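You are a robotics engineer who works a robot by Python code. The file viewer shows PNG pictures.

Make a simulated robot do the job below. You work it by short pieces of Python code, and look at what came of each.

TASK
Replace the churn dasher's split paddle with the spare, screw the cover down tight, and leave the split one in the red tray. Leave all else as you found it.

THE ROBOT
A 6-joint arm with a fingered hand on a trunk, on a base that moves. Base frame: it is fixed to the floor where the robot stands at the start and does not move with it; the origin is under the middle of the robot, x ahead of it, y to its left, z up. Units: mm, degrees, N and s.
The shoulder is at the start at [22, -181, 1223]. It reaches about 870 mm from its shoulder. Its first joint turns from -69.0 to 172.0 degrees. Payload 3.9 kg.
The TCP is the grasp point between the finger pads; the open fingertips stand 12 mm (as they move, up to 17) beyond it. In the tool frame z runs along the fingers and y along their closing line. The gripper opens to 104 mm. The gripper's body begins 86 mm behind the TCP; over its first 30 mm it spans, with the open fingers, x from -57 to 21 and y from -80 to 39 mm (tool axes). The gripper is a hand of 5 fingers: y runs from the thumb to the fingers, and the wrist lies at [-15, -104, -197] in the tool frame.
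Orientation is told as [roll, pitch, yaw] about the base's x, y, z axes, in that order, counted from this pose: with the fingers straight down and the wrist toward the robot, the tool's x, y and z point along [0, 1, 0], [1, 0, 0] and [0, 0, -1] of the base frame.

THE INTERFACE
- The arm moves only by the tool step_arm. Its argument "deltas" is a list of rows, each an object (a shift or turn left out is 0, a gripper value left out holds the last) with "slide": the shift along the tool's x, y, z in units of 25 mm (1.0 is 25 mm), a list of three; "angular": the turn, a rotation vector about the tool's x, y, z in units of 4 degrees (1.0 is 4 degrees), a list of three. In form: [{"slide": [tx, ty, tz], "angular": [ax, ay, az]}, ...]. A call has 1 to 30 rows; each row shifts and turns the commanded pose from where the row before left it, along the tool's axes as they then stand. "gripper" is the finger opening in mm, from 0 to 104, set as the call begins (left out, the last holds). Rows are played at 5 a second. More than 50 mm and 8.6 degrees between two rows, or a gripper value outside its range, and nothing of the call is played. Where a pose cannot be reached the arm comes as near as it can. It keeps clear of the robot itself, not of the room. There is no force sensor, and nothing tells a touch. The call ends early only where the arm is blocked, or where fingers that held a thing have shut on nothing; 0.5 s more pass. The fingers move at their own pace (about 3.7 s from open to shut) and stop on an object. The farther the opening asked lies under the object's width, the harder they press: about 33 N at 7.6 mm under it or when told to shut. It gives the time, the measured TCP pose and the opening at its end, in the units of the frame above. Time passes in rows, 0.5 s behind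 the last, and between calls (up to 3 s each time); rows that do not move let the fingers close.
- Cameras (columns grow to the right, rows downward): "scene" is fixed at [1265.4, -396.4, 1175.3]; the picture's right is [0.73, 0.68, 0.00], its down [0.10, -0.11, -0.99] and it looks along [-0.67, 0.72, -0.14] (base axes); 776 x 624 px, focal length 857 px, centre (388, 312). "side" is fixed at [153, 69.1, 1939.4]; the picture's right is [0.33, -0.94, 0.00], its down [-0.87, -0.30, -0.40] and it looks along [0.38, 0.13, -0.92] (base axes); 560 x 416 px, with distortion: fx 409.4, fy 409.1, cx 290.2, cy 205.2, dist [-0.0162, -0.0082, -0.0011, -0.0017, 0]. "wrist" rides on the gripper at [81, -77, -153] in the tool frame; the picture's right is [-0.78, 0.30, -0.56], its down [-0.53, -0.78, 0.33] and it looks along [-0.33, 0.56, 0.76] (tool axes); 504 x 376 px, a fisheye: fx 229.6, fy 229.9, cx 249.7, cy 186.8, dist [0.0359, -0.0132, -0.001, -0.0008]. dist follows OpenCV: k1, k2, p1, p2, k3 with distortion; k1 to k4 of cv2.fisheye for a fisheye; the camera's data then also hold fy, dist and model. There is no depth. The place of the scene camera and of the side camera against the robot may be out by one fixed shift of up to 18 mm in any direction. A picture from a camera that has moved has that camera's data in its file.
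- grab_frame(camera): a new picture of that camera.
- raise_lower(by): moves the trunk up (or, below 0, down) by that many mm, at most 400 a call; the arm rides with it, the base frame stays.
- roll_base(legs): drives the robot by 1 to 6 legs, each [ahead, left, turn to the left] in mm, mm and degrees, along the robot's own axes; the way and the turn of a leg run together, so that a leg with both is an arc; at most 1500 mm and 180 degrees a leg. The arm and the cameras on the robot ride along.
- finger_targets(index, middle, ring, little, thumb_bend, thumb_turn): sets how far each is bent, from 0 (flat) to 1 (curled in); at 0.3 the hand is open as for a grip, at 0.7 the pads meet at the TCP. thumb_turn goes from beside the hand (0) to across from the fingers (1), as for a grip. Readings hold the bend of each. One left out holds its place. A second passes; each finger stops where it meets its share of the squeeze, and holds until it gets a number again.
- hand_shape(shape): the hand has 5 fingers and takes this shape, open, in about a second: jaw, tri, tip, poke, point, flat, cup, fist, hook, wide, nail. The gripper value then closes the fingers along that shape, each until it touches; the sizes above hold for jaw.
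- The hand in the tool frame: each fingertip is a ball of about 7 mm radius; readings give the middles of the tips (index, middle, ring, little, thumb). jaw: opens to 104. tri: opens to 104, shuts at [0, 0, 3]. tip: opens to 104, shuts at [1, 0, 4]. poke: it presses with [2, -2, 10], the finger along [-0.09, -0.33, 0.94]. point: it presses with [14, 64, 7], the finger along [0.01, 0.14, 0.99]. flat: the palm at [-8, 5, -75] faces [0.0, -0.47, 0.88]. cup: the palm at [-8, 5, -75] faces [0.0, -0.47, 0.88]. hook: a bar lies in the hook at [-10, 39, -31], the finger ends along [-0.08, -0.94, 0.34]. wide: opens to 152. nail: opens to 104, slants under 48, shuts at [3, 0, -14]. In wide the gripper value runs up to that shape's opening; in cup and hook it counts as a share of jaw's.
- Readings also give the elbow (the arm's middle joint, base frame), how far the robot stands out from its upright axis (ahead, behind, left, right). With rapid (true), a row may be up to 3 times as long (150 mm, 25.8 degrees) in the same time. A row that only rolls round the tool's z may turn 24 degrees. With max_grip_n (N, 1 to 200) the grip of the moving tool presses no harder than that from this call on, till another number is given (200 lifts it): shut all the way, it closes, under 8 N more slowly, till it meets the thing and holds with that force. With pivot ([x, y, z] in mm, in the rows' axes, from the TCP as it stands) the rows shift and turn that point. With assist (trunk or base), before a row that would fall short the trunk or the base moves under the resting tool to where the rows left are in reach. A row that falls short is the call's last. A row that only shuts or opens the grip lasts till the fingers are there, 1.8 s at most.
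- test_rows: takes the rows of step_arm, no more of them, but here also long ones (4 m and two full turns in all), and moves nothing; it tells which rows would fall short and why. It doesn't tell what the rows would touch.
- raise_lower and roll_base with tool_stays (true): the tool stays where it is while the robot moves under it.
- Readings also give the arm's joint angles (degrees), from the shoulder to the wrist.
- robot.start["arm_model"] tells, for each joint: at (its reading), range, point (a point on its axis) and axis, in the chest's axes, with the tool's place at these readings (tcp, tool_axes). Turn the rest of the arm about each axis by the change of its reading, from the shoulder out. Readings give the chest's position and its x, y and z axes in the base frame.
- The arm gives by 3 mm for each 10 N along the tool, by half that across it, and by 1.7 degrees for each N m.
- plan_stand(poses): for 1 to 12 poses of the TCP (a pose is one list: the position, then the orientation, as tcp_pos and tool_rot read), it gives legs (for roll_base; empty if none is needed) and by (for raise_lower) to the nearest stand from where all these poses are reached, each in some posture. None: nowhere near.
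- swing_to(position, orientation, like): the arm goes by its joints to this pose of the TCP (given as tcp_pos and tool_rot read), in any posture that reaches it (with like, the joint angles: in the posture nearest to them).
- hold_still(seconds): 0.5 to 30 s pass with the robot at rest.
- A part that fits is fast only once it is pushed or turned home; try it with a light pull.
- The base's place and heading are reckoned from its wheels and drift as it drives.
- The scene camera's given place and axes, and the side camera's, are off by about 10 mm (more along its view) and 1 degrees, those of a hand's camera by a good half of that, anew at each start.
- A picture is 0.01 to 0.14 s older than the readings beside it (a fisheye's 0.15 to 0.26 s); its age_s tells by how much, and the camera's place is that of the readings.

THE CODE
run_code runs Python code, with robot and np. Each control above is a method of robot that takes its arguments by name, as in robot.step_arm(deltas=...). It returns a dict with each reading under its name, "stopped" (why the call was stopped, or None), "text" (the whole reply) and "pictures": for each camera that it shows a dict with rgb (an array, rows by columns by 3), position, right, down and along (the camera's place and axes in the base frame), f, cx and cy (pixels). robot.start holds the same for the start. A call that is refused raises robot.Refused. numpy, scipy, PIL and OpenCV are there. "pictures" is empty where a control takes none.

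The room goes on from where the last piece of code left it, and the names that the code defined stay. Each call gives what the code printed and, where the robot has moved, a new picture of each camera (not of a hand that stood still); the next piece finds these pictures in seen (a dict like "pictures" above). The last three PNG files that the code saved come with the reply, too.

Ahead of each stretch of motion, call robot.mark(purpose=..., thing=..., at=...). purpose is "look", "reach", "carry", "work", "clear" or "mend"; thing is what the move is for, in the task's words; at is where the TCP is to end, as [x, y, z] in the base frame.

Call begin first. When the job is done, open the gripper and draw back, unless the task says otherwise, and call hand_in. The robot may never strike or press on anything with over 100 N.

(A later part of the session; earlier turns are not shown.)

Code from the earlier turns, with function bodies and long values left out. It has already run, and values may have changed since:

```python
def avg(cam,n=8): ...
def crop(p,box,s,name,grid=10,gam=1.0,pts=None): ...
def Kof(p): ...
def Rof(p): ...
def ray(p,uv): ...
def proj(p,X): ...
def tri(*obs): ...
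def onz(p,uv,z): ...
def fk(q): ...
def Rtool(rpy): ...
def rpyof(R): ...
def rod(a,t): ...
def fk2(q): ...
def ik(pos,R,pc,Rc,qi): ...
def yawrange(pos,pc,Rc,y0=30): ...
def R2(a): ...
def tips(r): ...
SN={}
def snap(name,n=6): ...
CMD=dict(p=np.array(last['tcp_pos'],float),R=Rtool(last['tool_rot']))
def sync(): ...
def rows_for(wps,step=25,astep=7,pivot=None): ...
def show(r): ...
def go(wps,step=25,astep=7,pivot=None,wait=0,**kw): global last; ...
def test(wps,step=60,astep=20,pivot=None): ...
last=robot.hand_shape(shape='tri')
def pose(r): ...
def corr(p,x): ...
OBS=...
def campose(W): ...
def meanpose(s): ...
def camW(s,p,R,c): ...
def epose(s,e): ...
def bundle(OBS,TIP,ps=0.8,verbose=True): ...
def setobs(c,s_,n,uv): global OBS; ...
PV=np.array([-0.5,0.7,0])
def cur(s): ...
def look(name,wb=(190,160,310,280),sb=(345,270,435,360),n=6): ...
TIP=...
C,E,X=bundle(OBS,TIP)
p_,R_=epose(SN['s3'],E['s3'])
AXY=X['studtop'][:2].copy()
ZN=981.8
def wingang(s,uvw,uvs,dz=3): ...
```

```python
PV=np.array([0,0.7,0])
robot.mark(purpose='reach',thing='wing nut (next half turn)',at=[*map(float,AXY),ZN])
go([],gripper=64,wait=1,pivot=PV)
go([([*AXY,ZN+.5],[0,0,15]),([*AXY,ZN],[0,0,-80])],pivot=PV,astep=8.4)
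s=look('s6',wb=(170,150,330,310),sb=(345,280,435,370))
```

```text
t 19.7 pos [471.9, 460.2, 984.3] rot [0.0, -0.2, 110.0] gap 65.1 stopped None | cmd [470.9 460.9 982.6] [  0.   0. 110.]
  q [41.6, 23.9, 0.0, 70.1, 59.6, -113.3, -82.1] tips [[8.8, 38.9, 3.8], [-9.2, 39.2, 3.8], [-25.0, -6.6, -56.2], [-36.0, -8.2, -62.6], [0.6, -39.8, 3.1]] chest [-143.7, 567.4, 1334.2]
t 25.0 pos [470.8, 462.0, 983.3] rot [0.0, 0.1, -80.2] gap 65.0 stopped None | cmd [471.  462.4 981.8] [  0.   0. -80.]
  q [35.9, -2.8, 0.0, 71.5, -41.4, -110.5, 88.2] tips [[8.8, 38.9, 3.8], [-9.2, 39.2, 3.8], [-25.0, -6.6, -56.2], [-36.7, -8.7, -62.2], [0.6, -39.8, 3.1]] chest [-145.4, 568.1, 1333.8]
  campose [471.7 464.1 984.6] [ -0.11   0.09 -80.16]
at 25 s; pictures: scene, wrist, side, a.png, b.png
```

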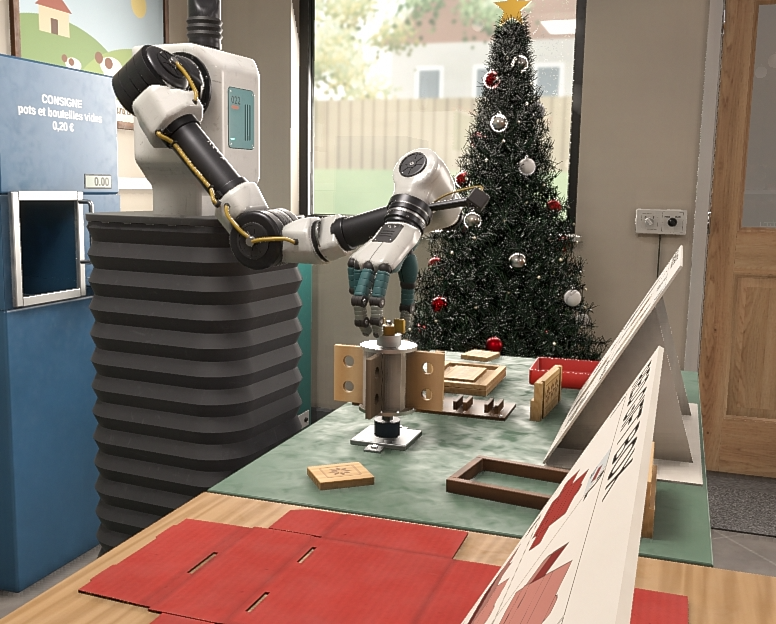

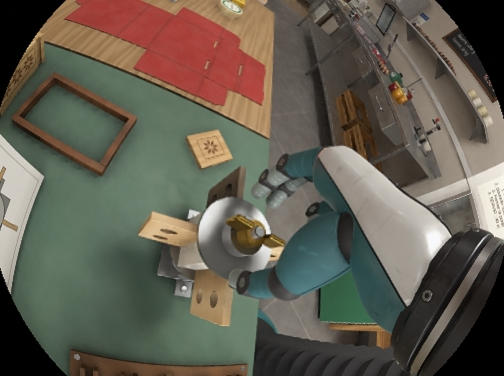

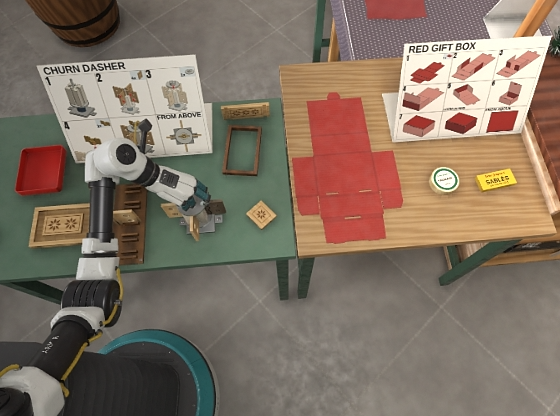

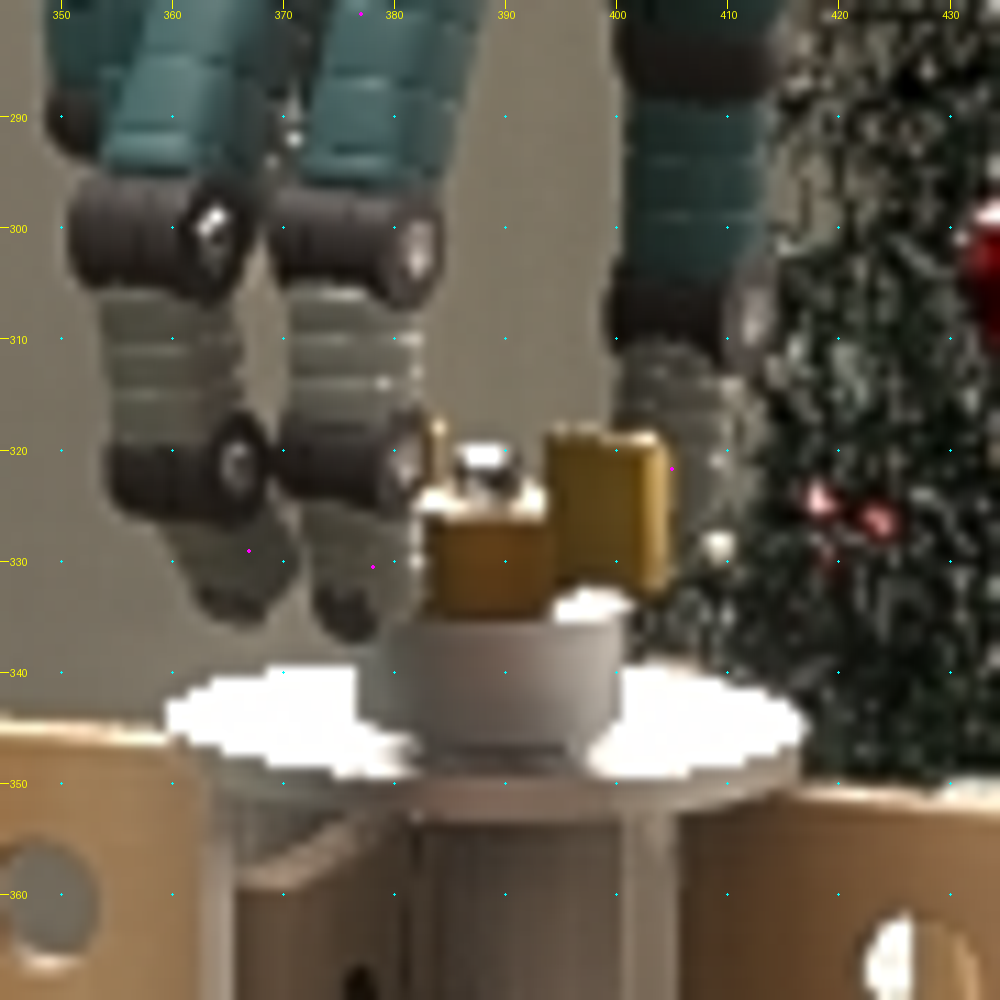

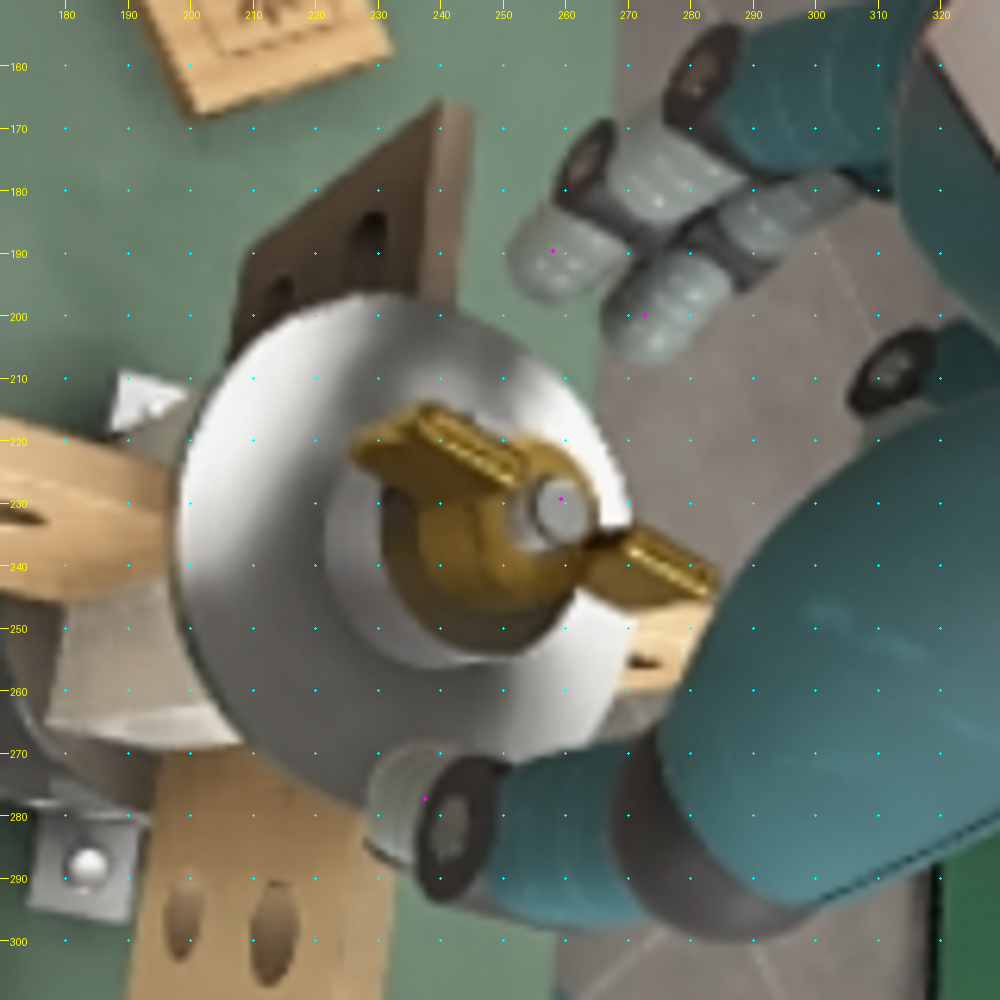

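```python
def addW(s_,**kw):
    for k,uv in kw.items(): setobs('W',s_,k,uv)
addW('s3',lefttop=(162.3,192.5),nearpad_top=(205.7,320.7),leftbot=(145,217),nearbotL=(174.5,306.5),baseNL=(153,262.3),boltL=(158,233),stamp_n=(274.3,320),stamp_r=(299,305),signR=(255.5,154.7),rack_fr=(143.7,122),rack_fl=(100,90.3),rackboltF=(137.5,122.3),rackboltN=(41.7,255.5),rootfar=(48,111.3),rootnear=(38.5,120.5),tipfar=(87.5,146),tipnear=(82.5,151.3))
addW('s2',rack_fl=(102.3,116.5),rackboltF=(134.5,145.7),rackboltN=(54.2,257.4),rootfar=(59,142.3),rootnear=(52,150.3),tipfar=(92.7,172.7),tipnear=(88.7,177),boltL=(150,242))
addW('s4',studtop=(265.3,232.7),lefttop=(207,163.7),leftbot=(178,192),boltL=(177.7,219),bolt=(208.3,287.3),base_nr=(181,291.5))
addW('s5',studtop=(263.3,232),lefttop=(255,171.7),bolt=(180,288.3))
addW('s6',studtop=(259.5,231),splittop=(242.7,166),boltL=(183.7,287.7))
TIP+=[('W','s6',0,(258.2,190.5)),('W','s6',1,(273.3,200.5)),('W','s6',4,(237.7,277.6))]
C,E,X=bundle(OBS,TIP)
for k in('s3','s4','s5','s6'):
    p_,R_=epose(SN[k],E[k]);print(k,p_.round(1),(p_-SN[k]['cmd'][0]).round(1),(R_.T@(X['studtop']-p_)).round(1))
```

```text
[[-5.62 -1.39  1.64 -0.16 -0.38  0.22]
 [17.82  2.42 10.88  0.12  0.78  0.77]
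 [-9.85  0.5   8.11  0.28 -0.14  0.78]]
{'s1': [0.24, -0.04, 0.19, 0.01, 0.05, 0.01], 's2': [0.56, -0.22, 0.46, 0.03, -0.04, 0.01], 's3': [-1.1, 0.83, -0.25, 0.03, 0.01, -0.01], 's4': [0.65, -0.02, -0.08, -0.03, -0.09, 0.02], 's5': [-1.08, 0.12, -0.29, -0.01, 0.02, -0.06], 's6': [0.43, -0.7, -0.0, -0.02, 0.01, 0.0]}
baseNL [420.2 480.9 820.6] [ 3.6  1.7 21. ]
base_nr [452.7 408.9 825.8] [0.9 0.8 1.3]
bolt [493.2 414.1 826.3] [0.8 0.8 1.2]
boltL [448.8 508.3 824.1] [0.7 0.7 2.2]
farpad_top [542.9 495.6 949.5] [0.8 0.6 0.9]
frNL [644.1 461.5 804. ] [10.8  2.  16.4]
frNR [664.6 359.9 822.7] [1.3 1.4 1.5]
leftbot [434.9 531.8 868.2] [0.9 0.9 2.8]
lefttop [437.4 533.5 950.5] [0.7 0.7 1.2]
nearbotL [398.7 431.4 867.1] [1.3 2.1 8.2]
nearpad_top [399.3 428.  949.4] [0.7 0.6 0.9]
rack_fl [486.6 749.2 823.1] [1.4 1.7 1.9]
rack_fr [525.8 663.5 823.2] [1.2 1.2 1.6]
rackboltF [516.3 667.5 822.4] [ 5.4  5.6 11.6]
rackboltN [303.  570.  817.4] [ 4.3  4.3 22.9]
rootfar [387.7 687.2 900.7] [1.3 4.8 6.7]
rootnear [373.9 679.5 902.6] [1.1 4.7 6.8]
signR [687.9 523.  823.3] [1.3 1.2 1.4]
splittop [504.7 390.2 949.2] [0.7 0.7 0.9]
stamp_f [587.  319.3 829.7] [1.3 1.3 1.4]
stamp_l [533.5 345.5 829.3] [1.2 1.1 1.3]
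stamp_n [503.7 286.1 829.7] [1.2 1.1 1.3]
stamp_r [558.7 259.4 829.1] [1.4 1.3 1.4]
studtop [471.3 462.1 988.3] [0.5 0.4 0.6]
tipfar [412.2 623.4 903.1] [1.8 3.7 7.9]
tipnear [405.  621.1 901.9] [1.6 3.8 8.2]
rms 0.2631725729796063 [(('D', 's1', 'stamp_l'), [-0.4, -1.0]), (('D', 's1', 'frNR'), [1.2, -0.1]), (('W', 's2', 0), [0.0, 0.9])]
s3 [469.9 462.9 982. ] [0.6 0.4 0.4] [-1.4  0.9 -6.3]
s4 [466.8 463.8 981.9] [-3.6  2.5 -0.2] [-4.8  0.4 -6.4]
s5 [468.6 460.1 983.2] [-2.3 -0.7  0.6] [-3.2  0.9 -5.1]
s6 [471.7 462.3 984. ] [ 0.6 -0.   2.2] [-0.4  0.2 -4.3]
at 25 s; pictures: none, as the robot has not moved
```

```python
AXY=X['studtop'][:2].copy();CMD['p']=CMD['p']+[0.3,0,1.5];ZN=982.3
robot.mark(purpose='work',thing='wing nut (unscrew)',at=[*map(float,AXY),ZN+1])
go([([*AXY,ZN],[0,0,-80])],pivot=PV,gripper=0,wait=8,max_grip_n=10)
go([([*AXY,ZN+.5],[0,0,10]),([*AXY,ZN+1.2],[0,0,102])],pivot=PV,astep=8)
s=look('s7',wb=(190,170,310,290),sb=(355,290,425,360))
```

```text
t 27.3 pos [471.4, 461.7, 982.4] rot [-0.1, 0.1, -80.1] gap 13.7 stopped None | cmd [471.2 462.8 982.3] [  0.   0. -80.]
  q [35.9, -2.9, 0.0, 71.2, -41.5, -110.3, 88.2] tips [[8.5, 13.1, 4.9], [-8.3, 13.1, 4.3], [-25.3, -7.1, -58.1], [-35.8, -8.2, -63.6], [-0.5, -16.1, 2.8]] chest [-145.5, 567.6, 1333.8]
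t 32.5 pos [470.6, 461.9, 984.0] rot [0.0, -0.6, 101.9] gap 12.9 stopped None | cmd [471.5 461.4 983.5] [  0.   0. 102.]
  q [37.9, 25.7, 0.0, 75.7, 61.9, -108.4, -73.5] tips [[9.1, 13.3, 5.1], [-8.3, 13.1, 4.3], [-25.1, -3.9, -66.3], [-37.3, -5.6, -71.0], [-0.5, -16.1, 2.8]] chest [-142.2, 567.1, 1334.0]
  campose [470.8 462.1 983.3] [  0.11  -0.55 101.92]
at 33 s; pictures: scene, wrist, side, a.png, b.png
```

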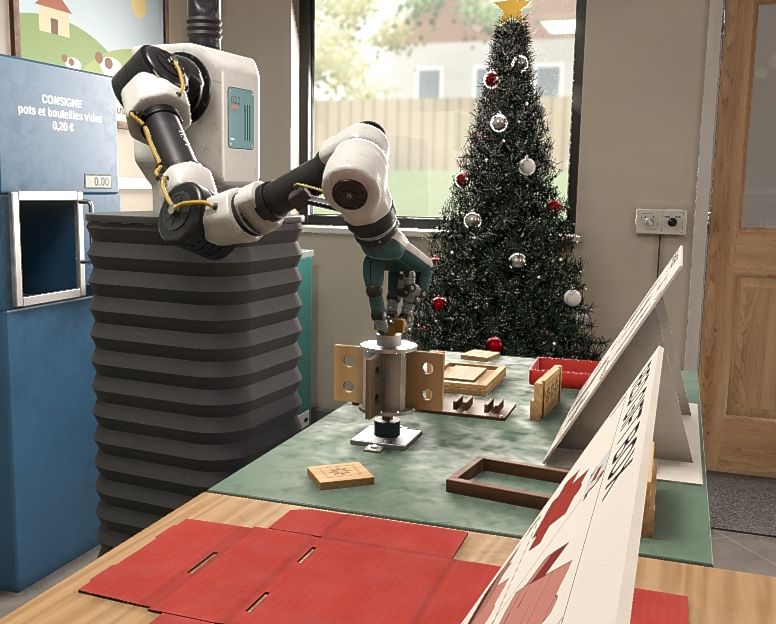

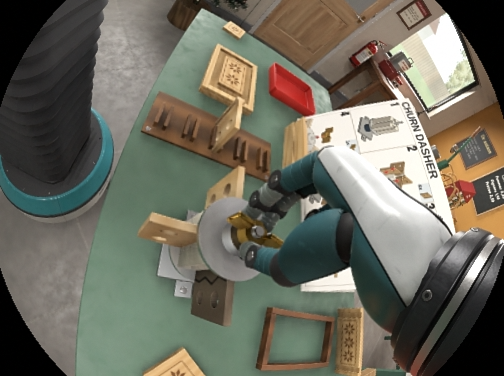

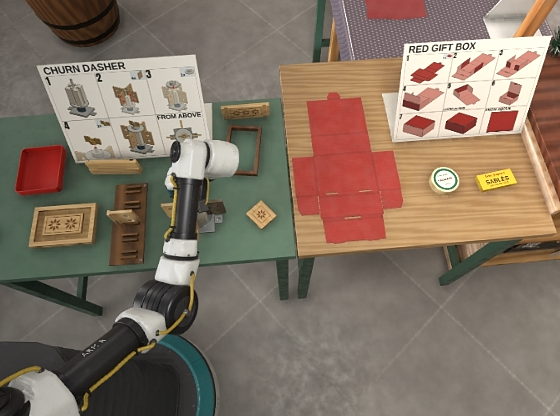

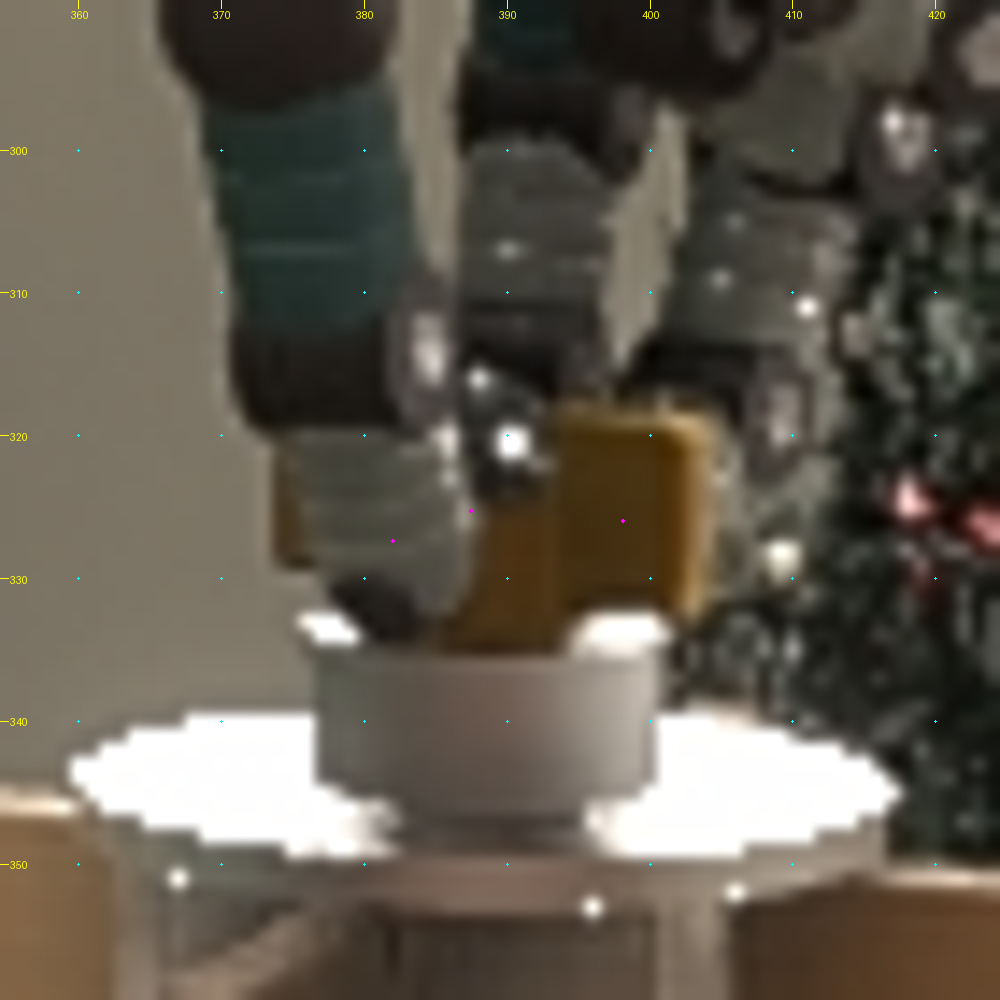

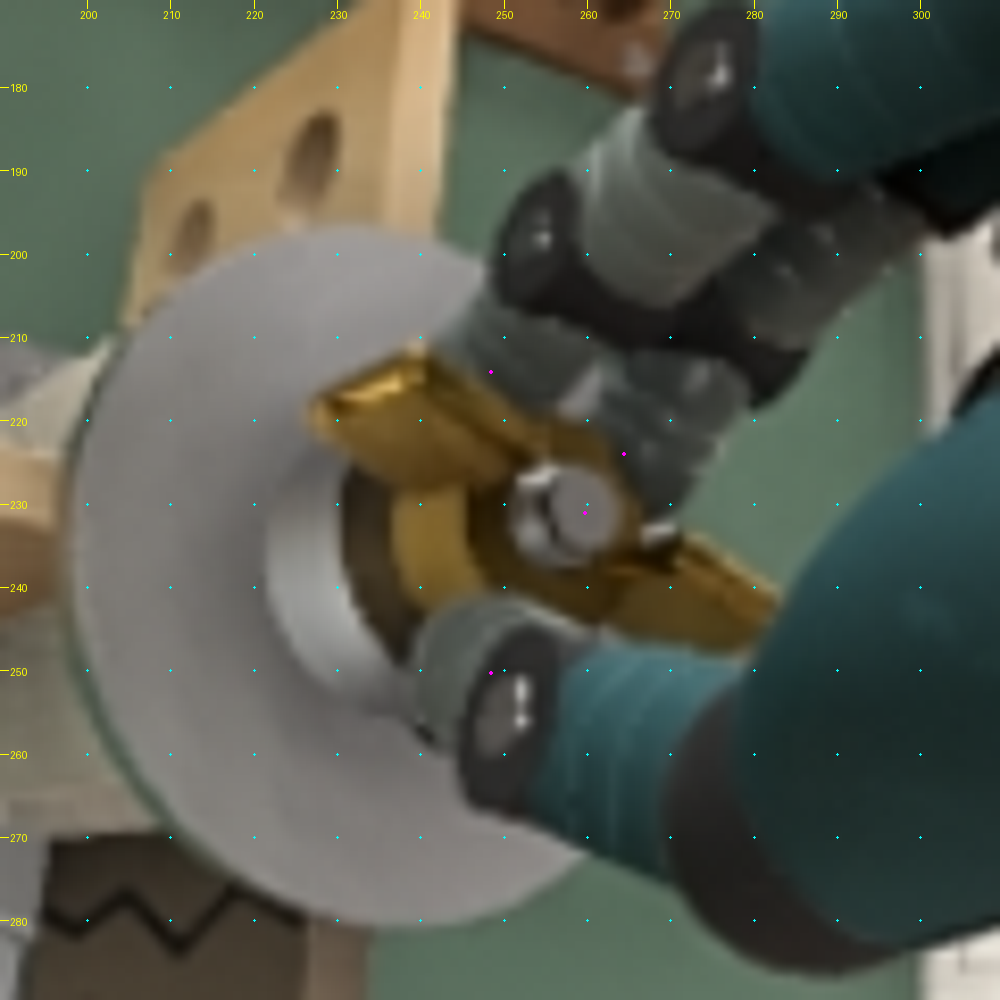

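```python
robot.mark(purpose='work',thing='wing nut (light pull)',at=[*map(float,AXY),ZN+4])
go([([*AXY,ZN+4],[0,0,102])],pivot=PV,step=1.5)
s=look('s8',wb=(190,170,310,290),sb=(355,290,425,360))
```

```text
t 33.1 pos [470.7, 461.8, 984.4] rot [0.2, -0.6, 101.8] gap 12.8 stopped None | cmd [471.5 461.4 986.3] [  0.   0. 102.]
  q [38.0, 25.6, 0.0, 75.5, 61.8, -108.5, -73.4] tips [[9.1, 13.3, 5.1], [-8.3, 13.1, 4.3], [-25.1, -3.9, -66.3], [-37.3, -5.6, -71.0], [-0.5, -16.1, 2.8]] chest [-142.5, 567.0, 1334.0]
  campose [471.9 460.8 983.3] [  0.13  -0.43 101.71]
at 33 s; pictures: scene, wrist, side, a.png, b.png
```

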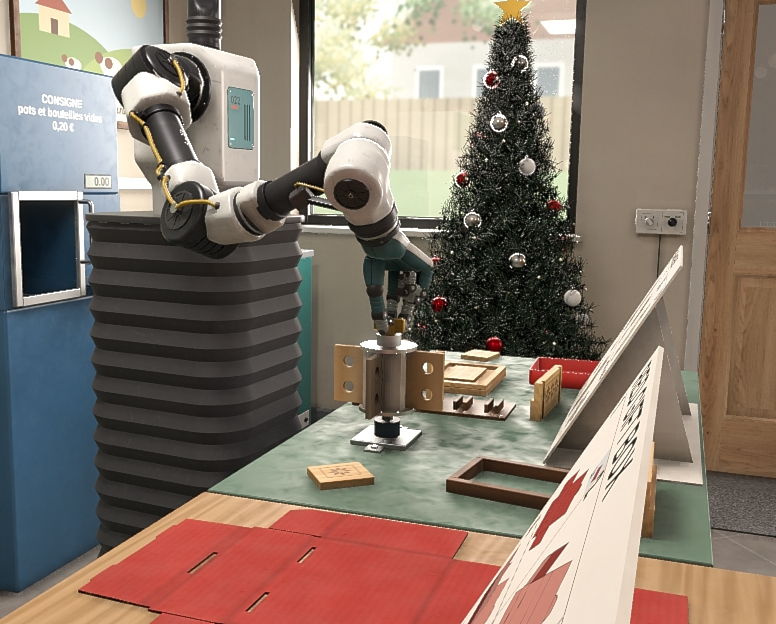

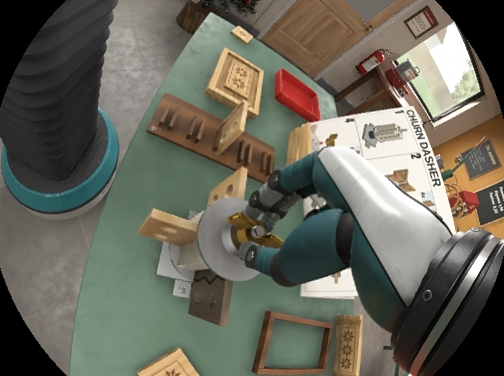

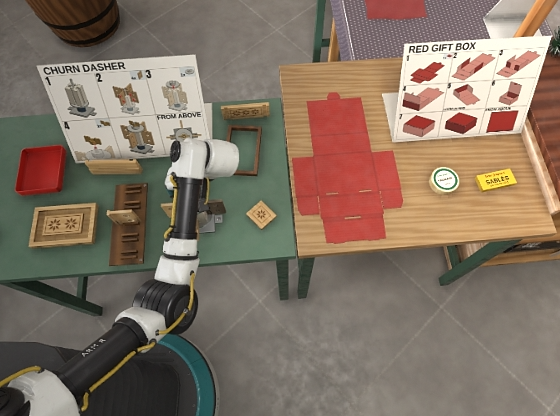

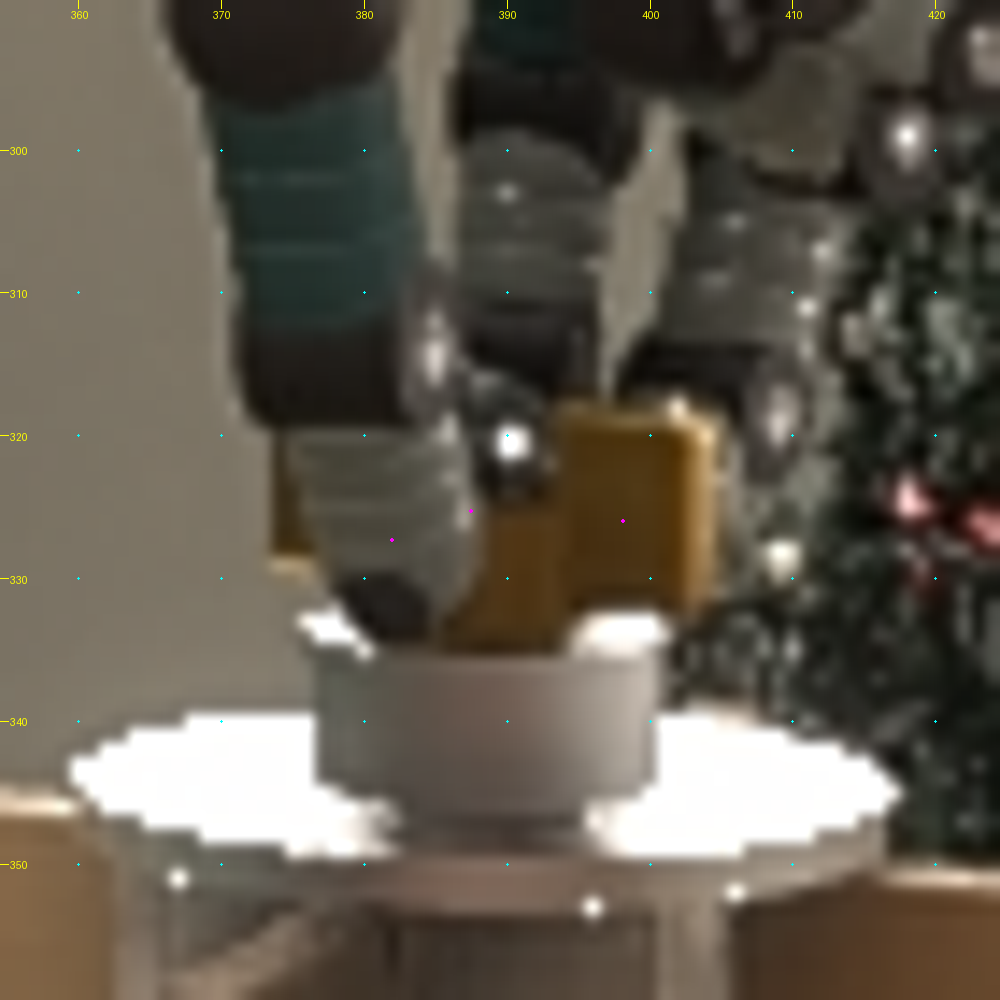

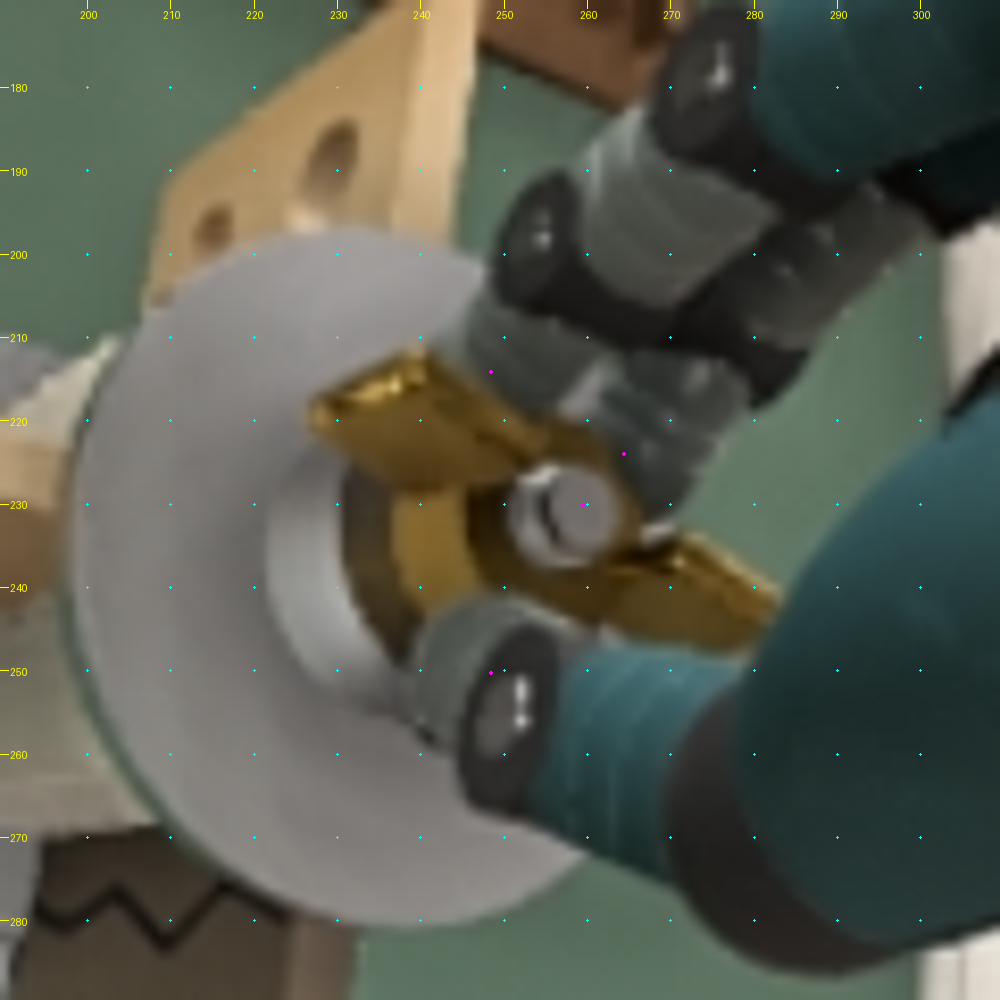

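```python
last=robot.hold_still(seconds=0.5);show(last)
s=look('s8',wb=(190,170,310,290),sb=(355,290,425,360))
```

```text
t 33.6 pos [473.1, 460.9, 984.4] rot [0.2, -0.5, 101.7] gap 12.8 stopped None | cmd [471.5 461.4 986.3] [  0.   0. 102.]
  q [37.9, 25.7, 0.0, 75.7, 61.8, -108.5, -73.3] tips [[9.1, 13.3, 5.1], [-8.3, 13.1, 4.3], [-25.1, -3.9, -66.3], [-37.3, -5.6, -71.0], [-0.5, -16.1, 2.8]] chest [-142.3, 567.0, 1334.0]
  campose [472.  460.8 983.6] [  0.09  -0.43 101.66]
at 34 s; pictures: scene, wrist, side, a.png, b.png
```

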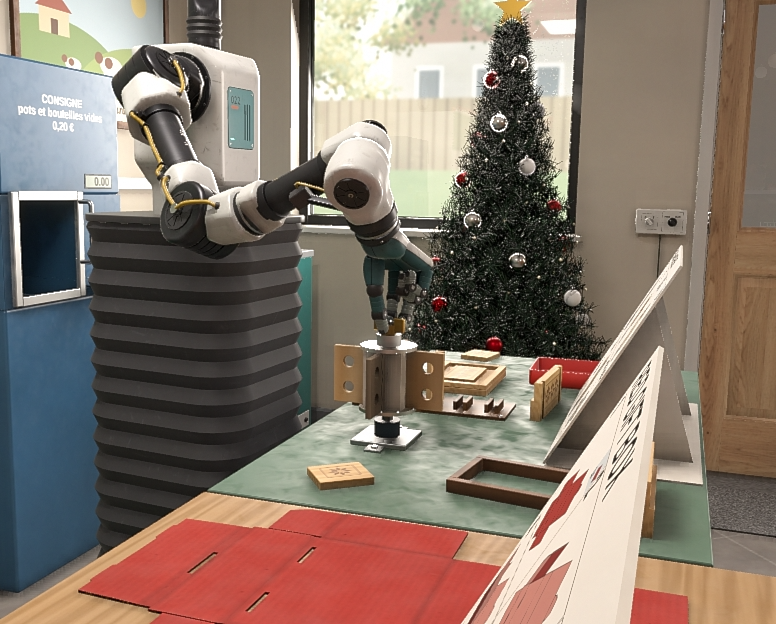

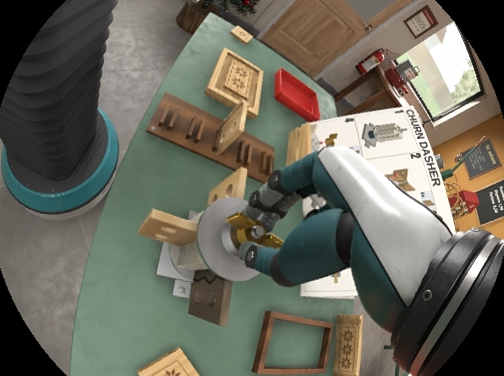

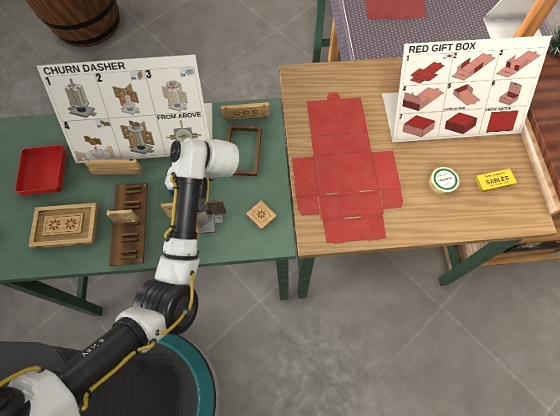

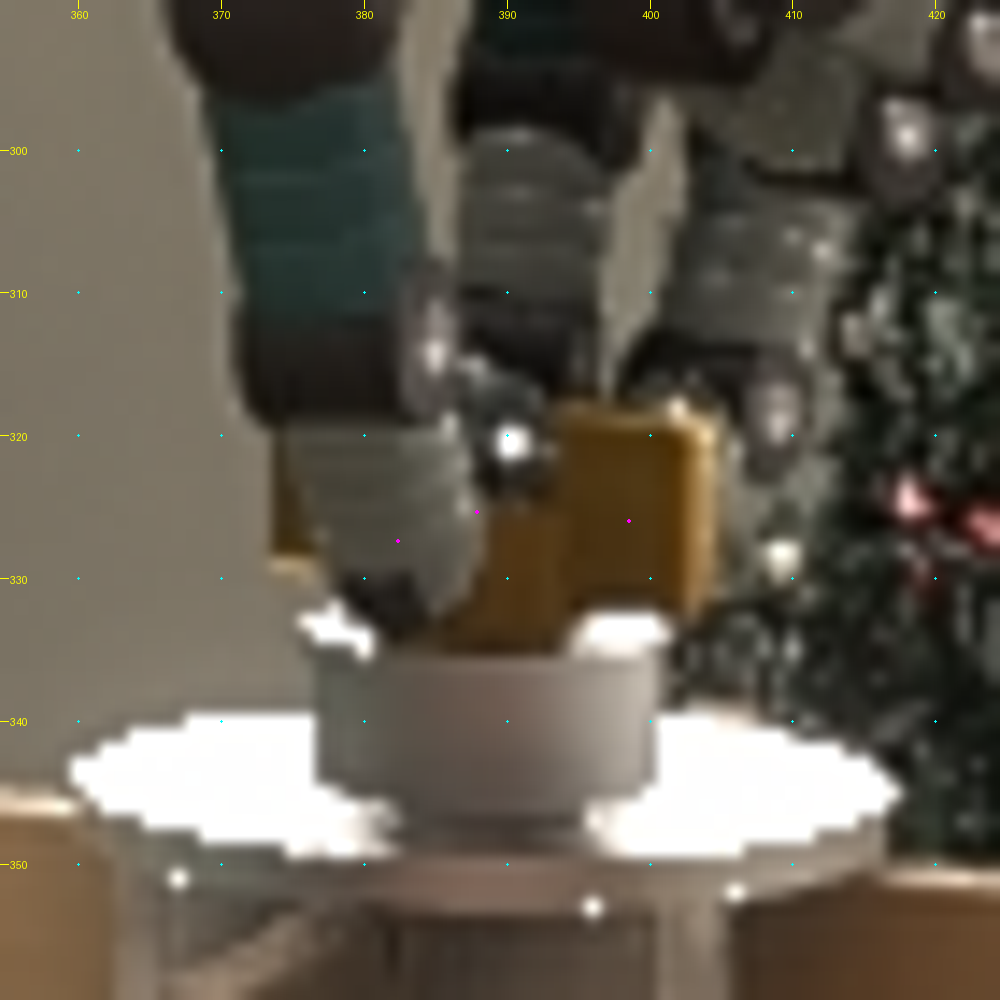

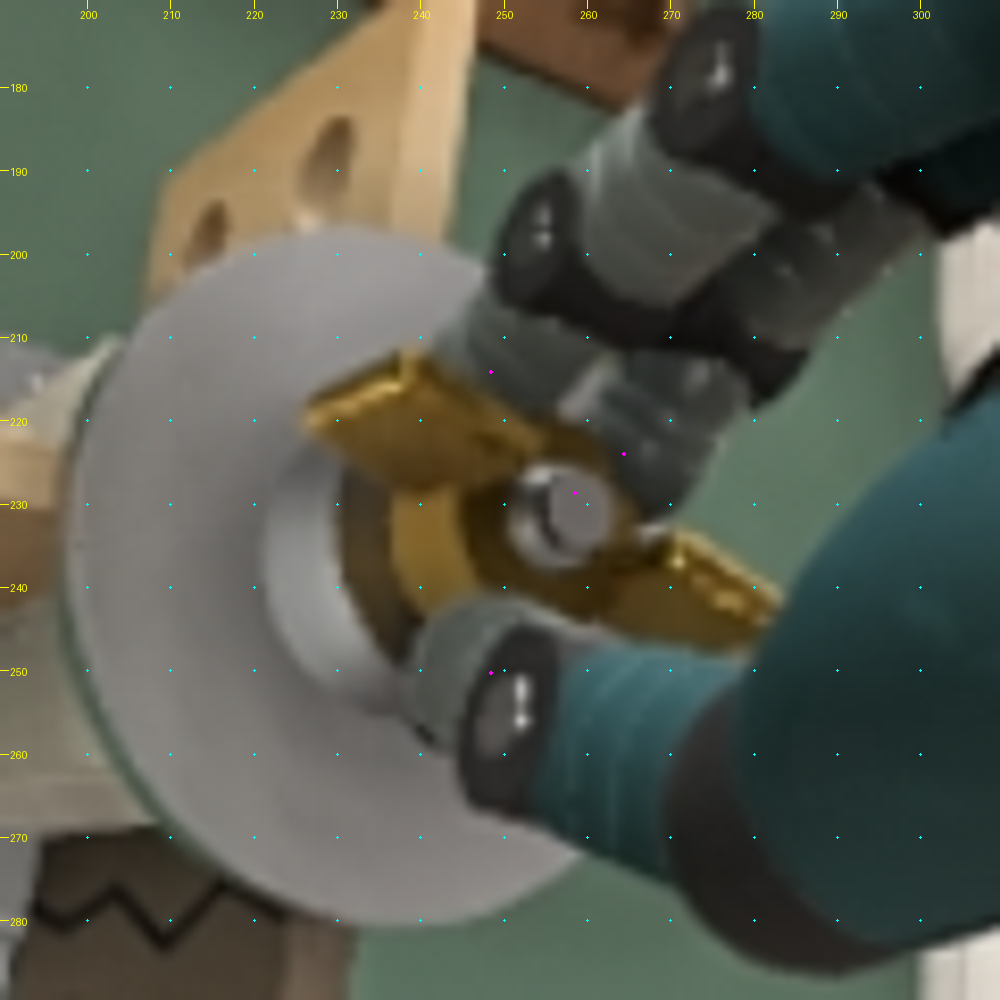

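```python
print(wingang(SN['s8'],(238.7,213),(259,231),3.6))
robot.mark(purpose='reach',thing='wing nut (next half turn)',at=[*map(float,AXY),ZN])
go([([*AXY,ZN+1.2],[0,0,102])],gripper=64,wait=5,pivot=PV)
go([([*AXY,ZN+1],[0,0,15]),([*AXY,ZN+.6],[0,0,-80])],pivot=PV,astep=8.4,wait=1)
s=look('s9',wb=(190,170,310,290),sb=(355,290,425,360))
```

```text
(np.float64(-263.2338251774469), np.float64(23.765521244020686), array([472.7, 460.8, 988.3]))
t 35.0 pos [472.7, 460.3, 983.5] rot [0.1, -0.5, 101.8] gap 63.3 stopped None | cmd [471.5 461.4 983.5] [  0.   0. 102.]
  q [38.1, 25.6, 0.0, 75.3, 61.6, -108.4, -73.6] tips [[8.6, 39.5, 4.8], [-9.4, 38.7, 4.6], [-25.1, -6.0, -57.0], [-37.0, -7.1, -63.9], [0.0, -40.0, 2.6]] chest [-143.5, 565.7, 1335.3]
t 40.1 pos [471.7, 461.5, 983.3] rot [-0.1, 0.1, -80.2] gap 63.7 stopped None | cmd [471.2 462.8 982.9] [  0.   0. -80.]
  q [35.8, -2.8, 0.0, 71.7, -41.4, -110.5, 88.0] tips [[8.6, 39.5, 4.8], [-9.4, 38.7, 4.6], [-24.8, -6.6, -56.0], [-37.1, -8.9, -61.9], [0.0, -40.0, 2.6]] chest [-144.1, 568.7, 1334.3]
  campose [471.4 461.5 984.3] [ -0.07   0.08 -80.23]
at 40 s; pictures: scene, wrist, side, a.png, b.png
```

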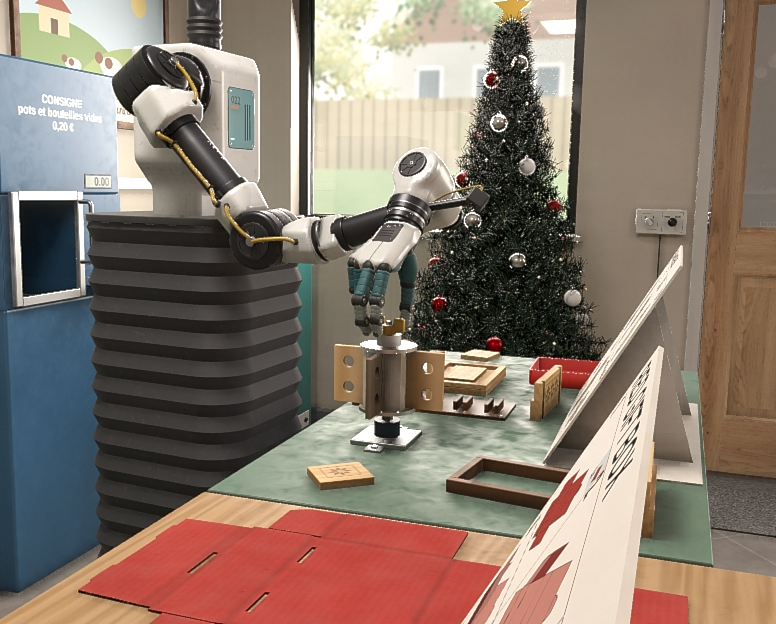

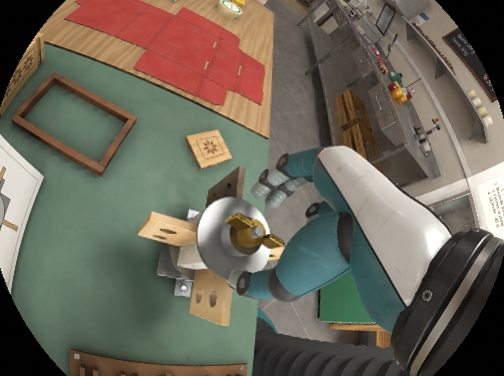

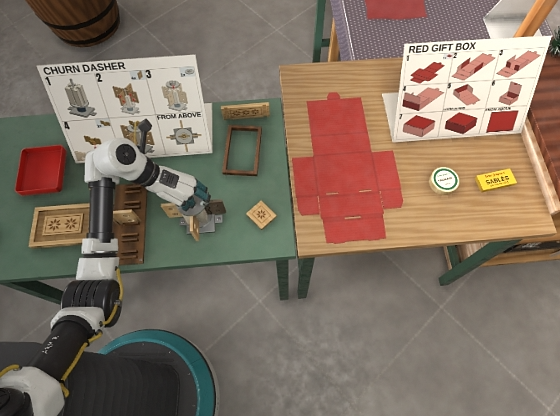

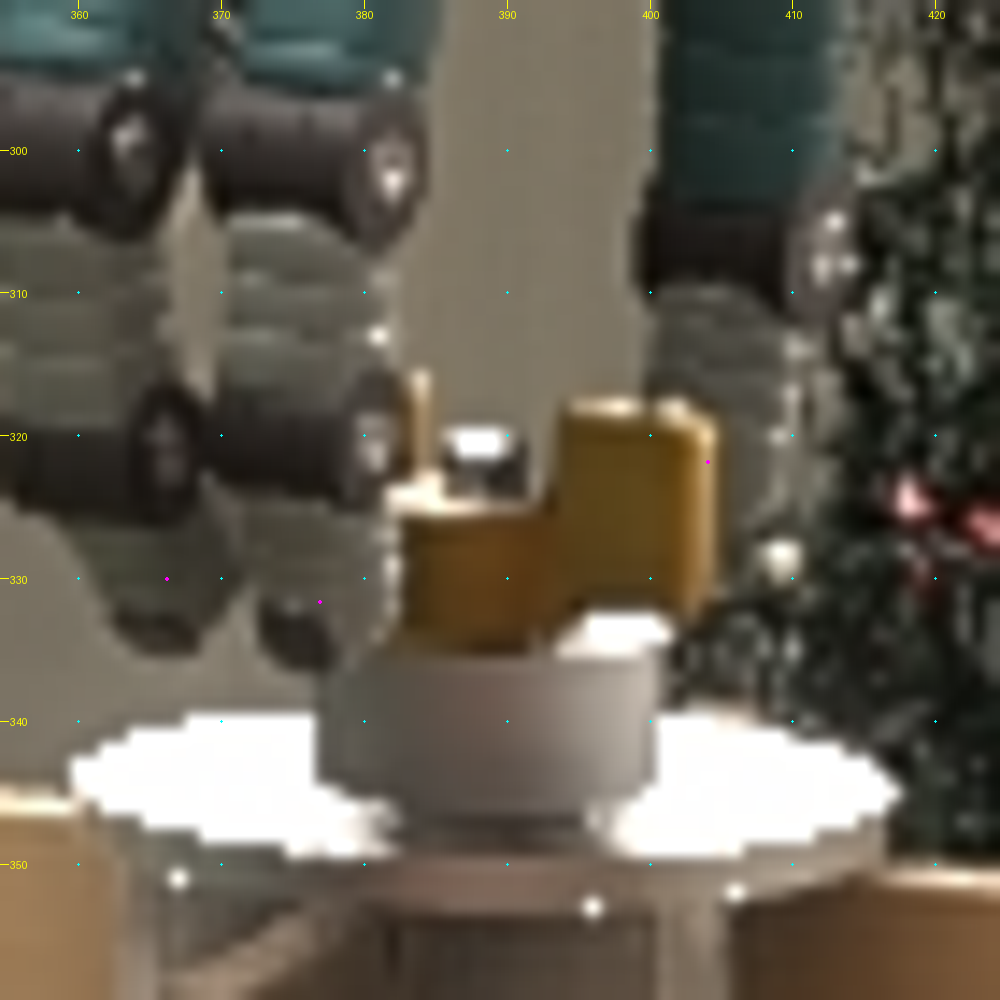

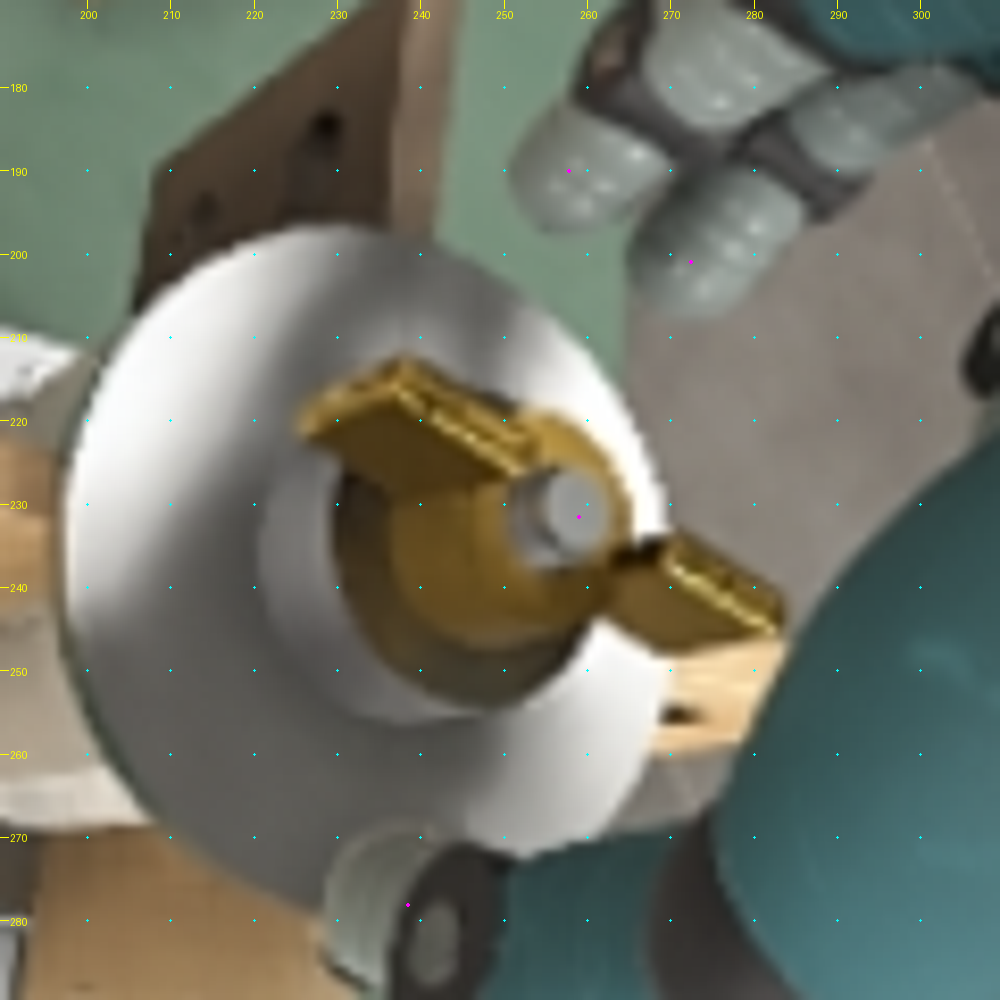

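```python
robot.mark(purpose='work',thing='wing nut (unscrew)',at=[*map(float,AXY),ZN+4])
go([([*AXY,ZN+.3],[0,0,-81])],pivot=PV,gripper=0,wait=8,max_grip_n=10)
go([([*AXY,ZN+1],[0,0,10]),([*AXY,ZN+1.5],[0,0,80]),([*AXY,ZN+4.3],[0,0,104])],pivot=PV,astep=8,wait=2)
s=look('s10',wb=(190,170,310,290),sb=(355,290,425,360))
```

```text
t 42.4 pos [470.9, 461.3, 984.2] rot [-0.2, 0.1, -81.2] gap 11.7 stopped None | cmd [471.2 462.8 982.6] [  0.   0. -81.]
  q [36.2, -2.8, 0.0, 70.9, -41.3, -110.9, 89.0] tips [[9.6, 11.8, 4.6], [-7.6, 12.2, 4.1], [-24.6, -6.9, -56.7], [-35.3, -7.8, -63.0], [0.3, -16.9, 2.7]] chest [-143.7, 568.4, 1334.0]
t 48.0 pos [470.6, 462.4, 985.5] rot [-0.1, -0.2, 103.8] gap 12.9 stopped None | cmd [471.5 461.4 986.6] [  0.   0. 104.]
  q [38.5, 25.3, 0.0, 75.3, 61.5, -109.7, -75.0] tips [[9.6, 11.8, 4.6], [-9.3, 12.1, 4.1], [-24.4, -4.6, -65.9], [-37.4, -4.3, -69.7], [0.1, -15.9, 2.5]] chest [-142.0, 568.2, 1334.4]
  campose [472.5 461.5 985.2] [ -0.12  -0.28 103.78]
at 48 s; pictures: scene, wrist, side, a.png, b.png
```

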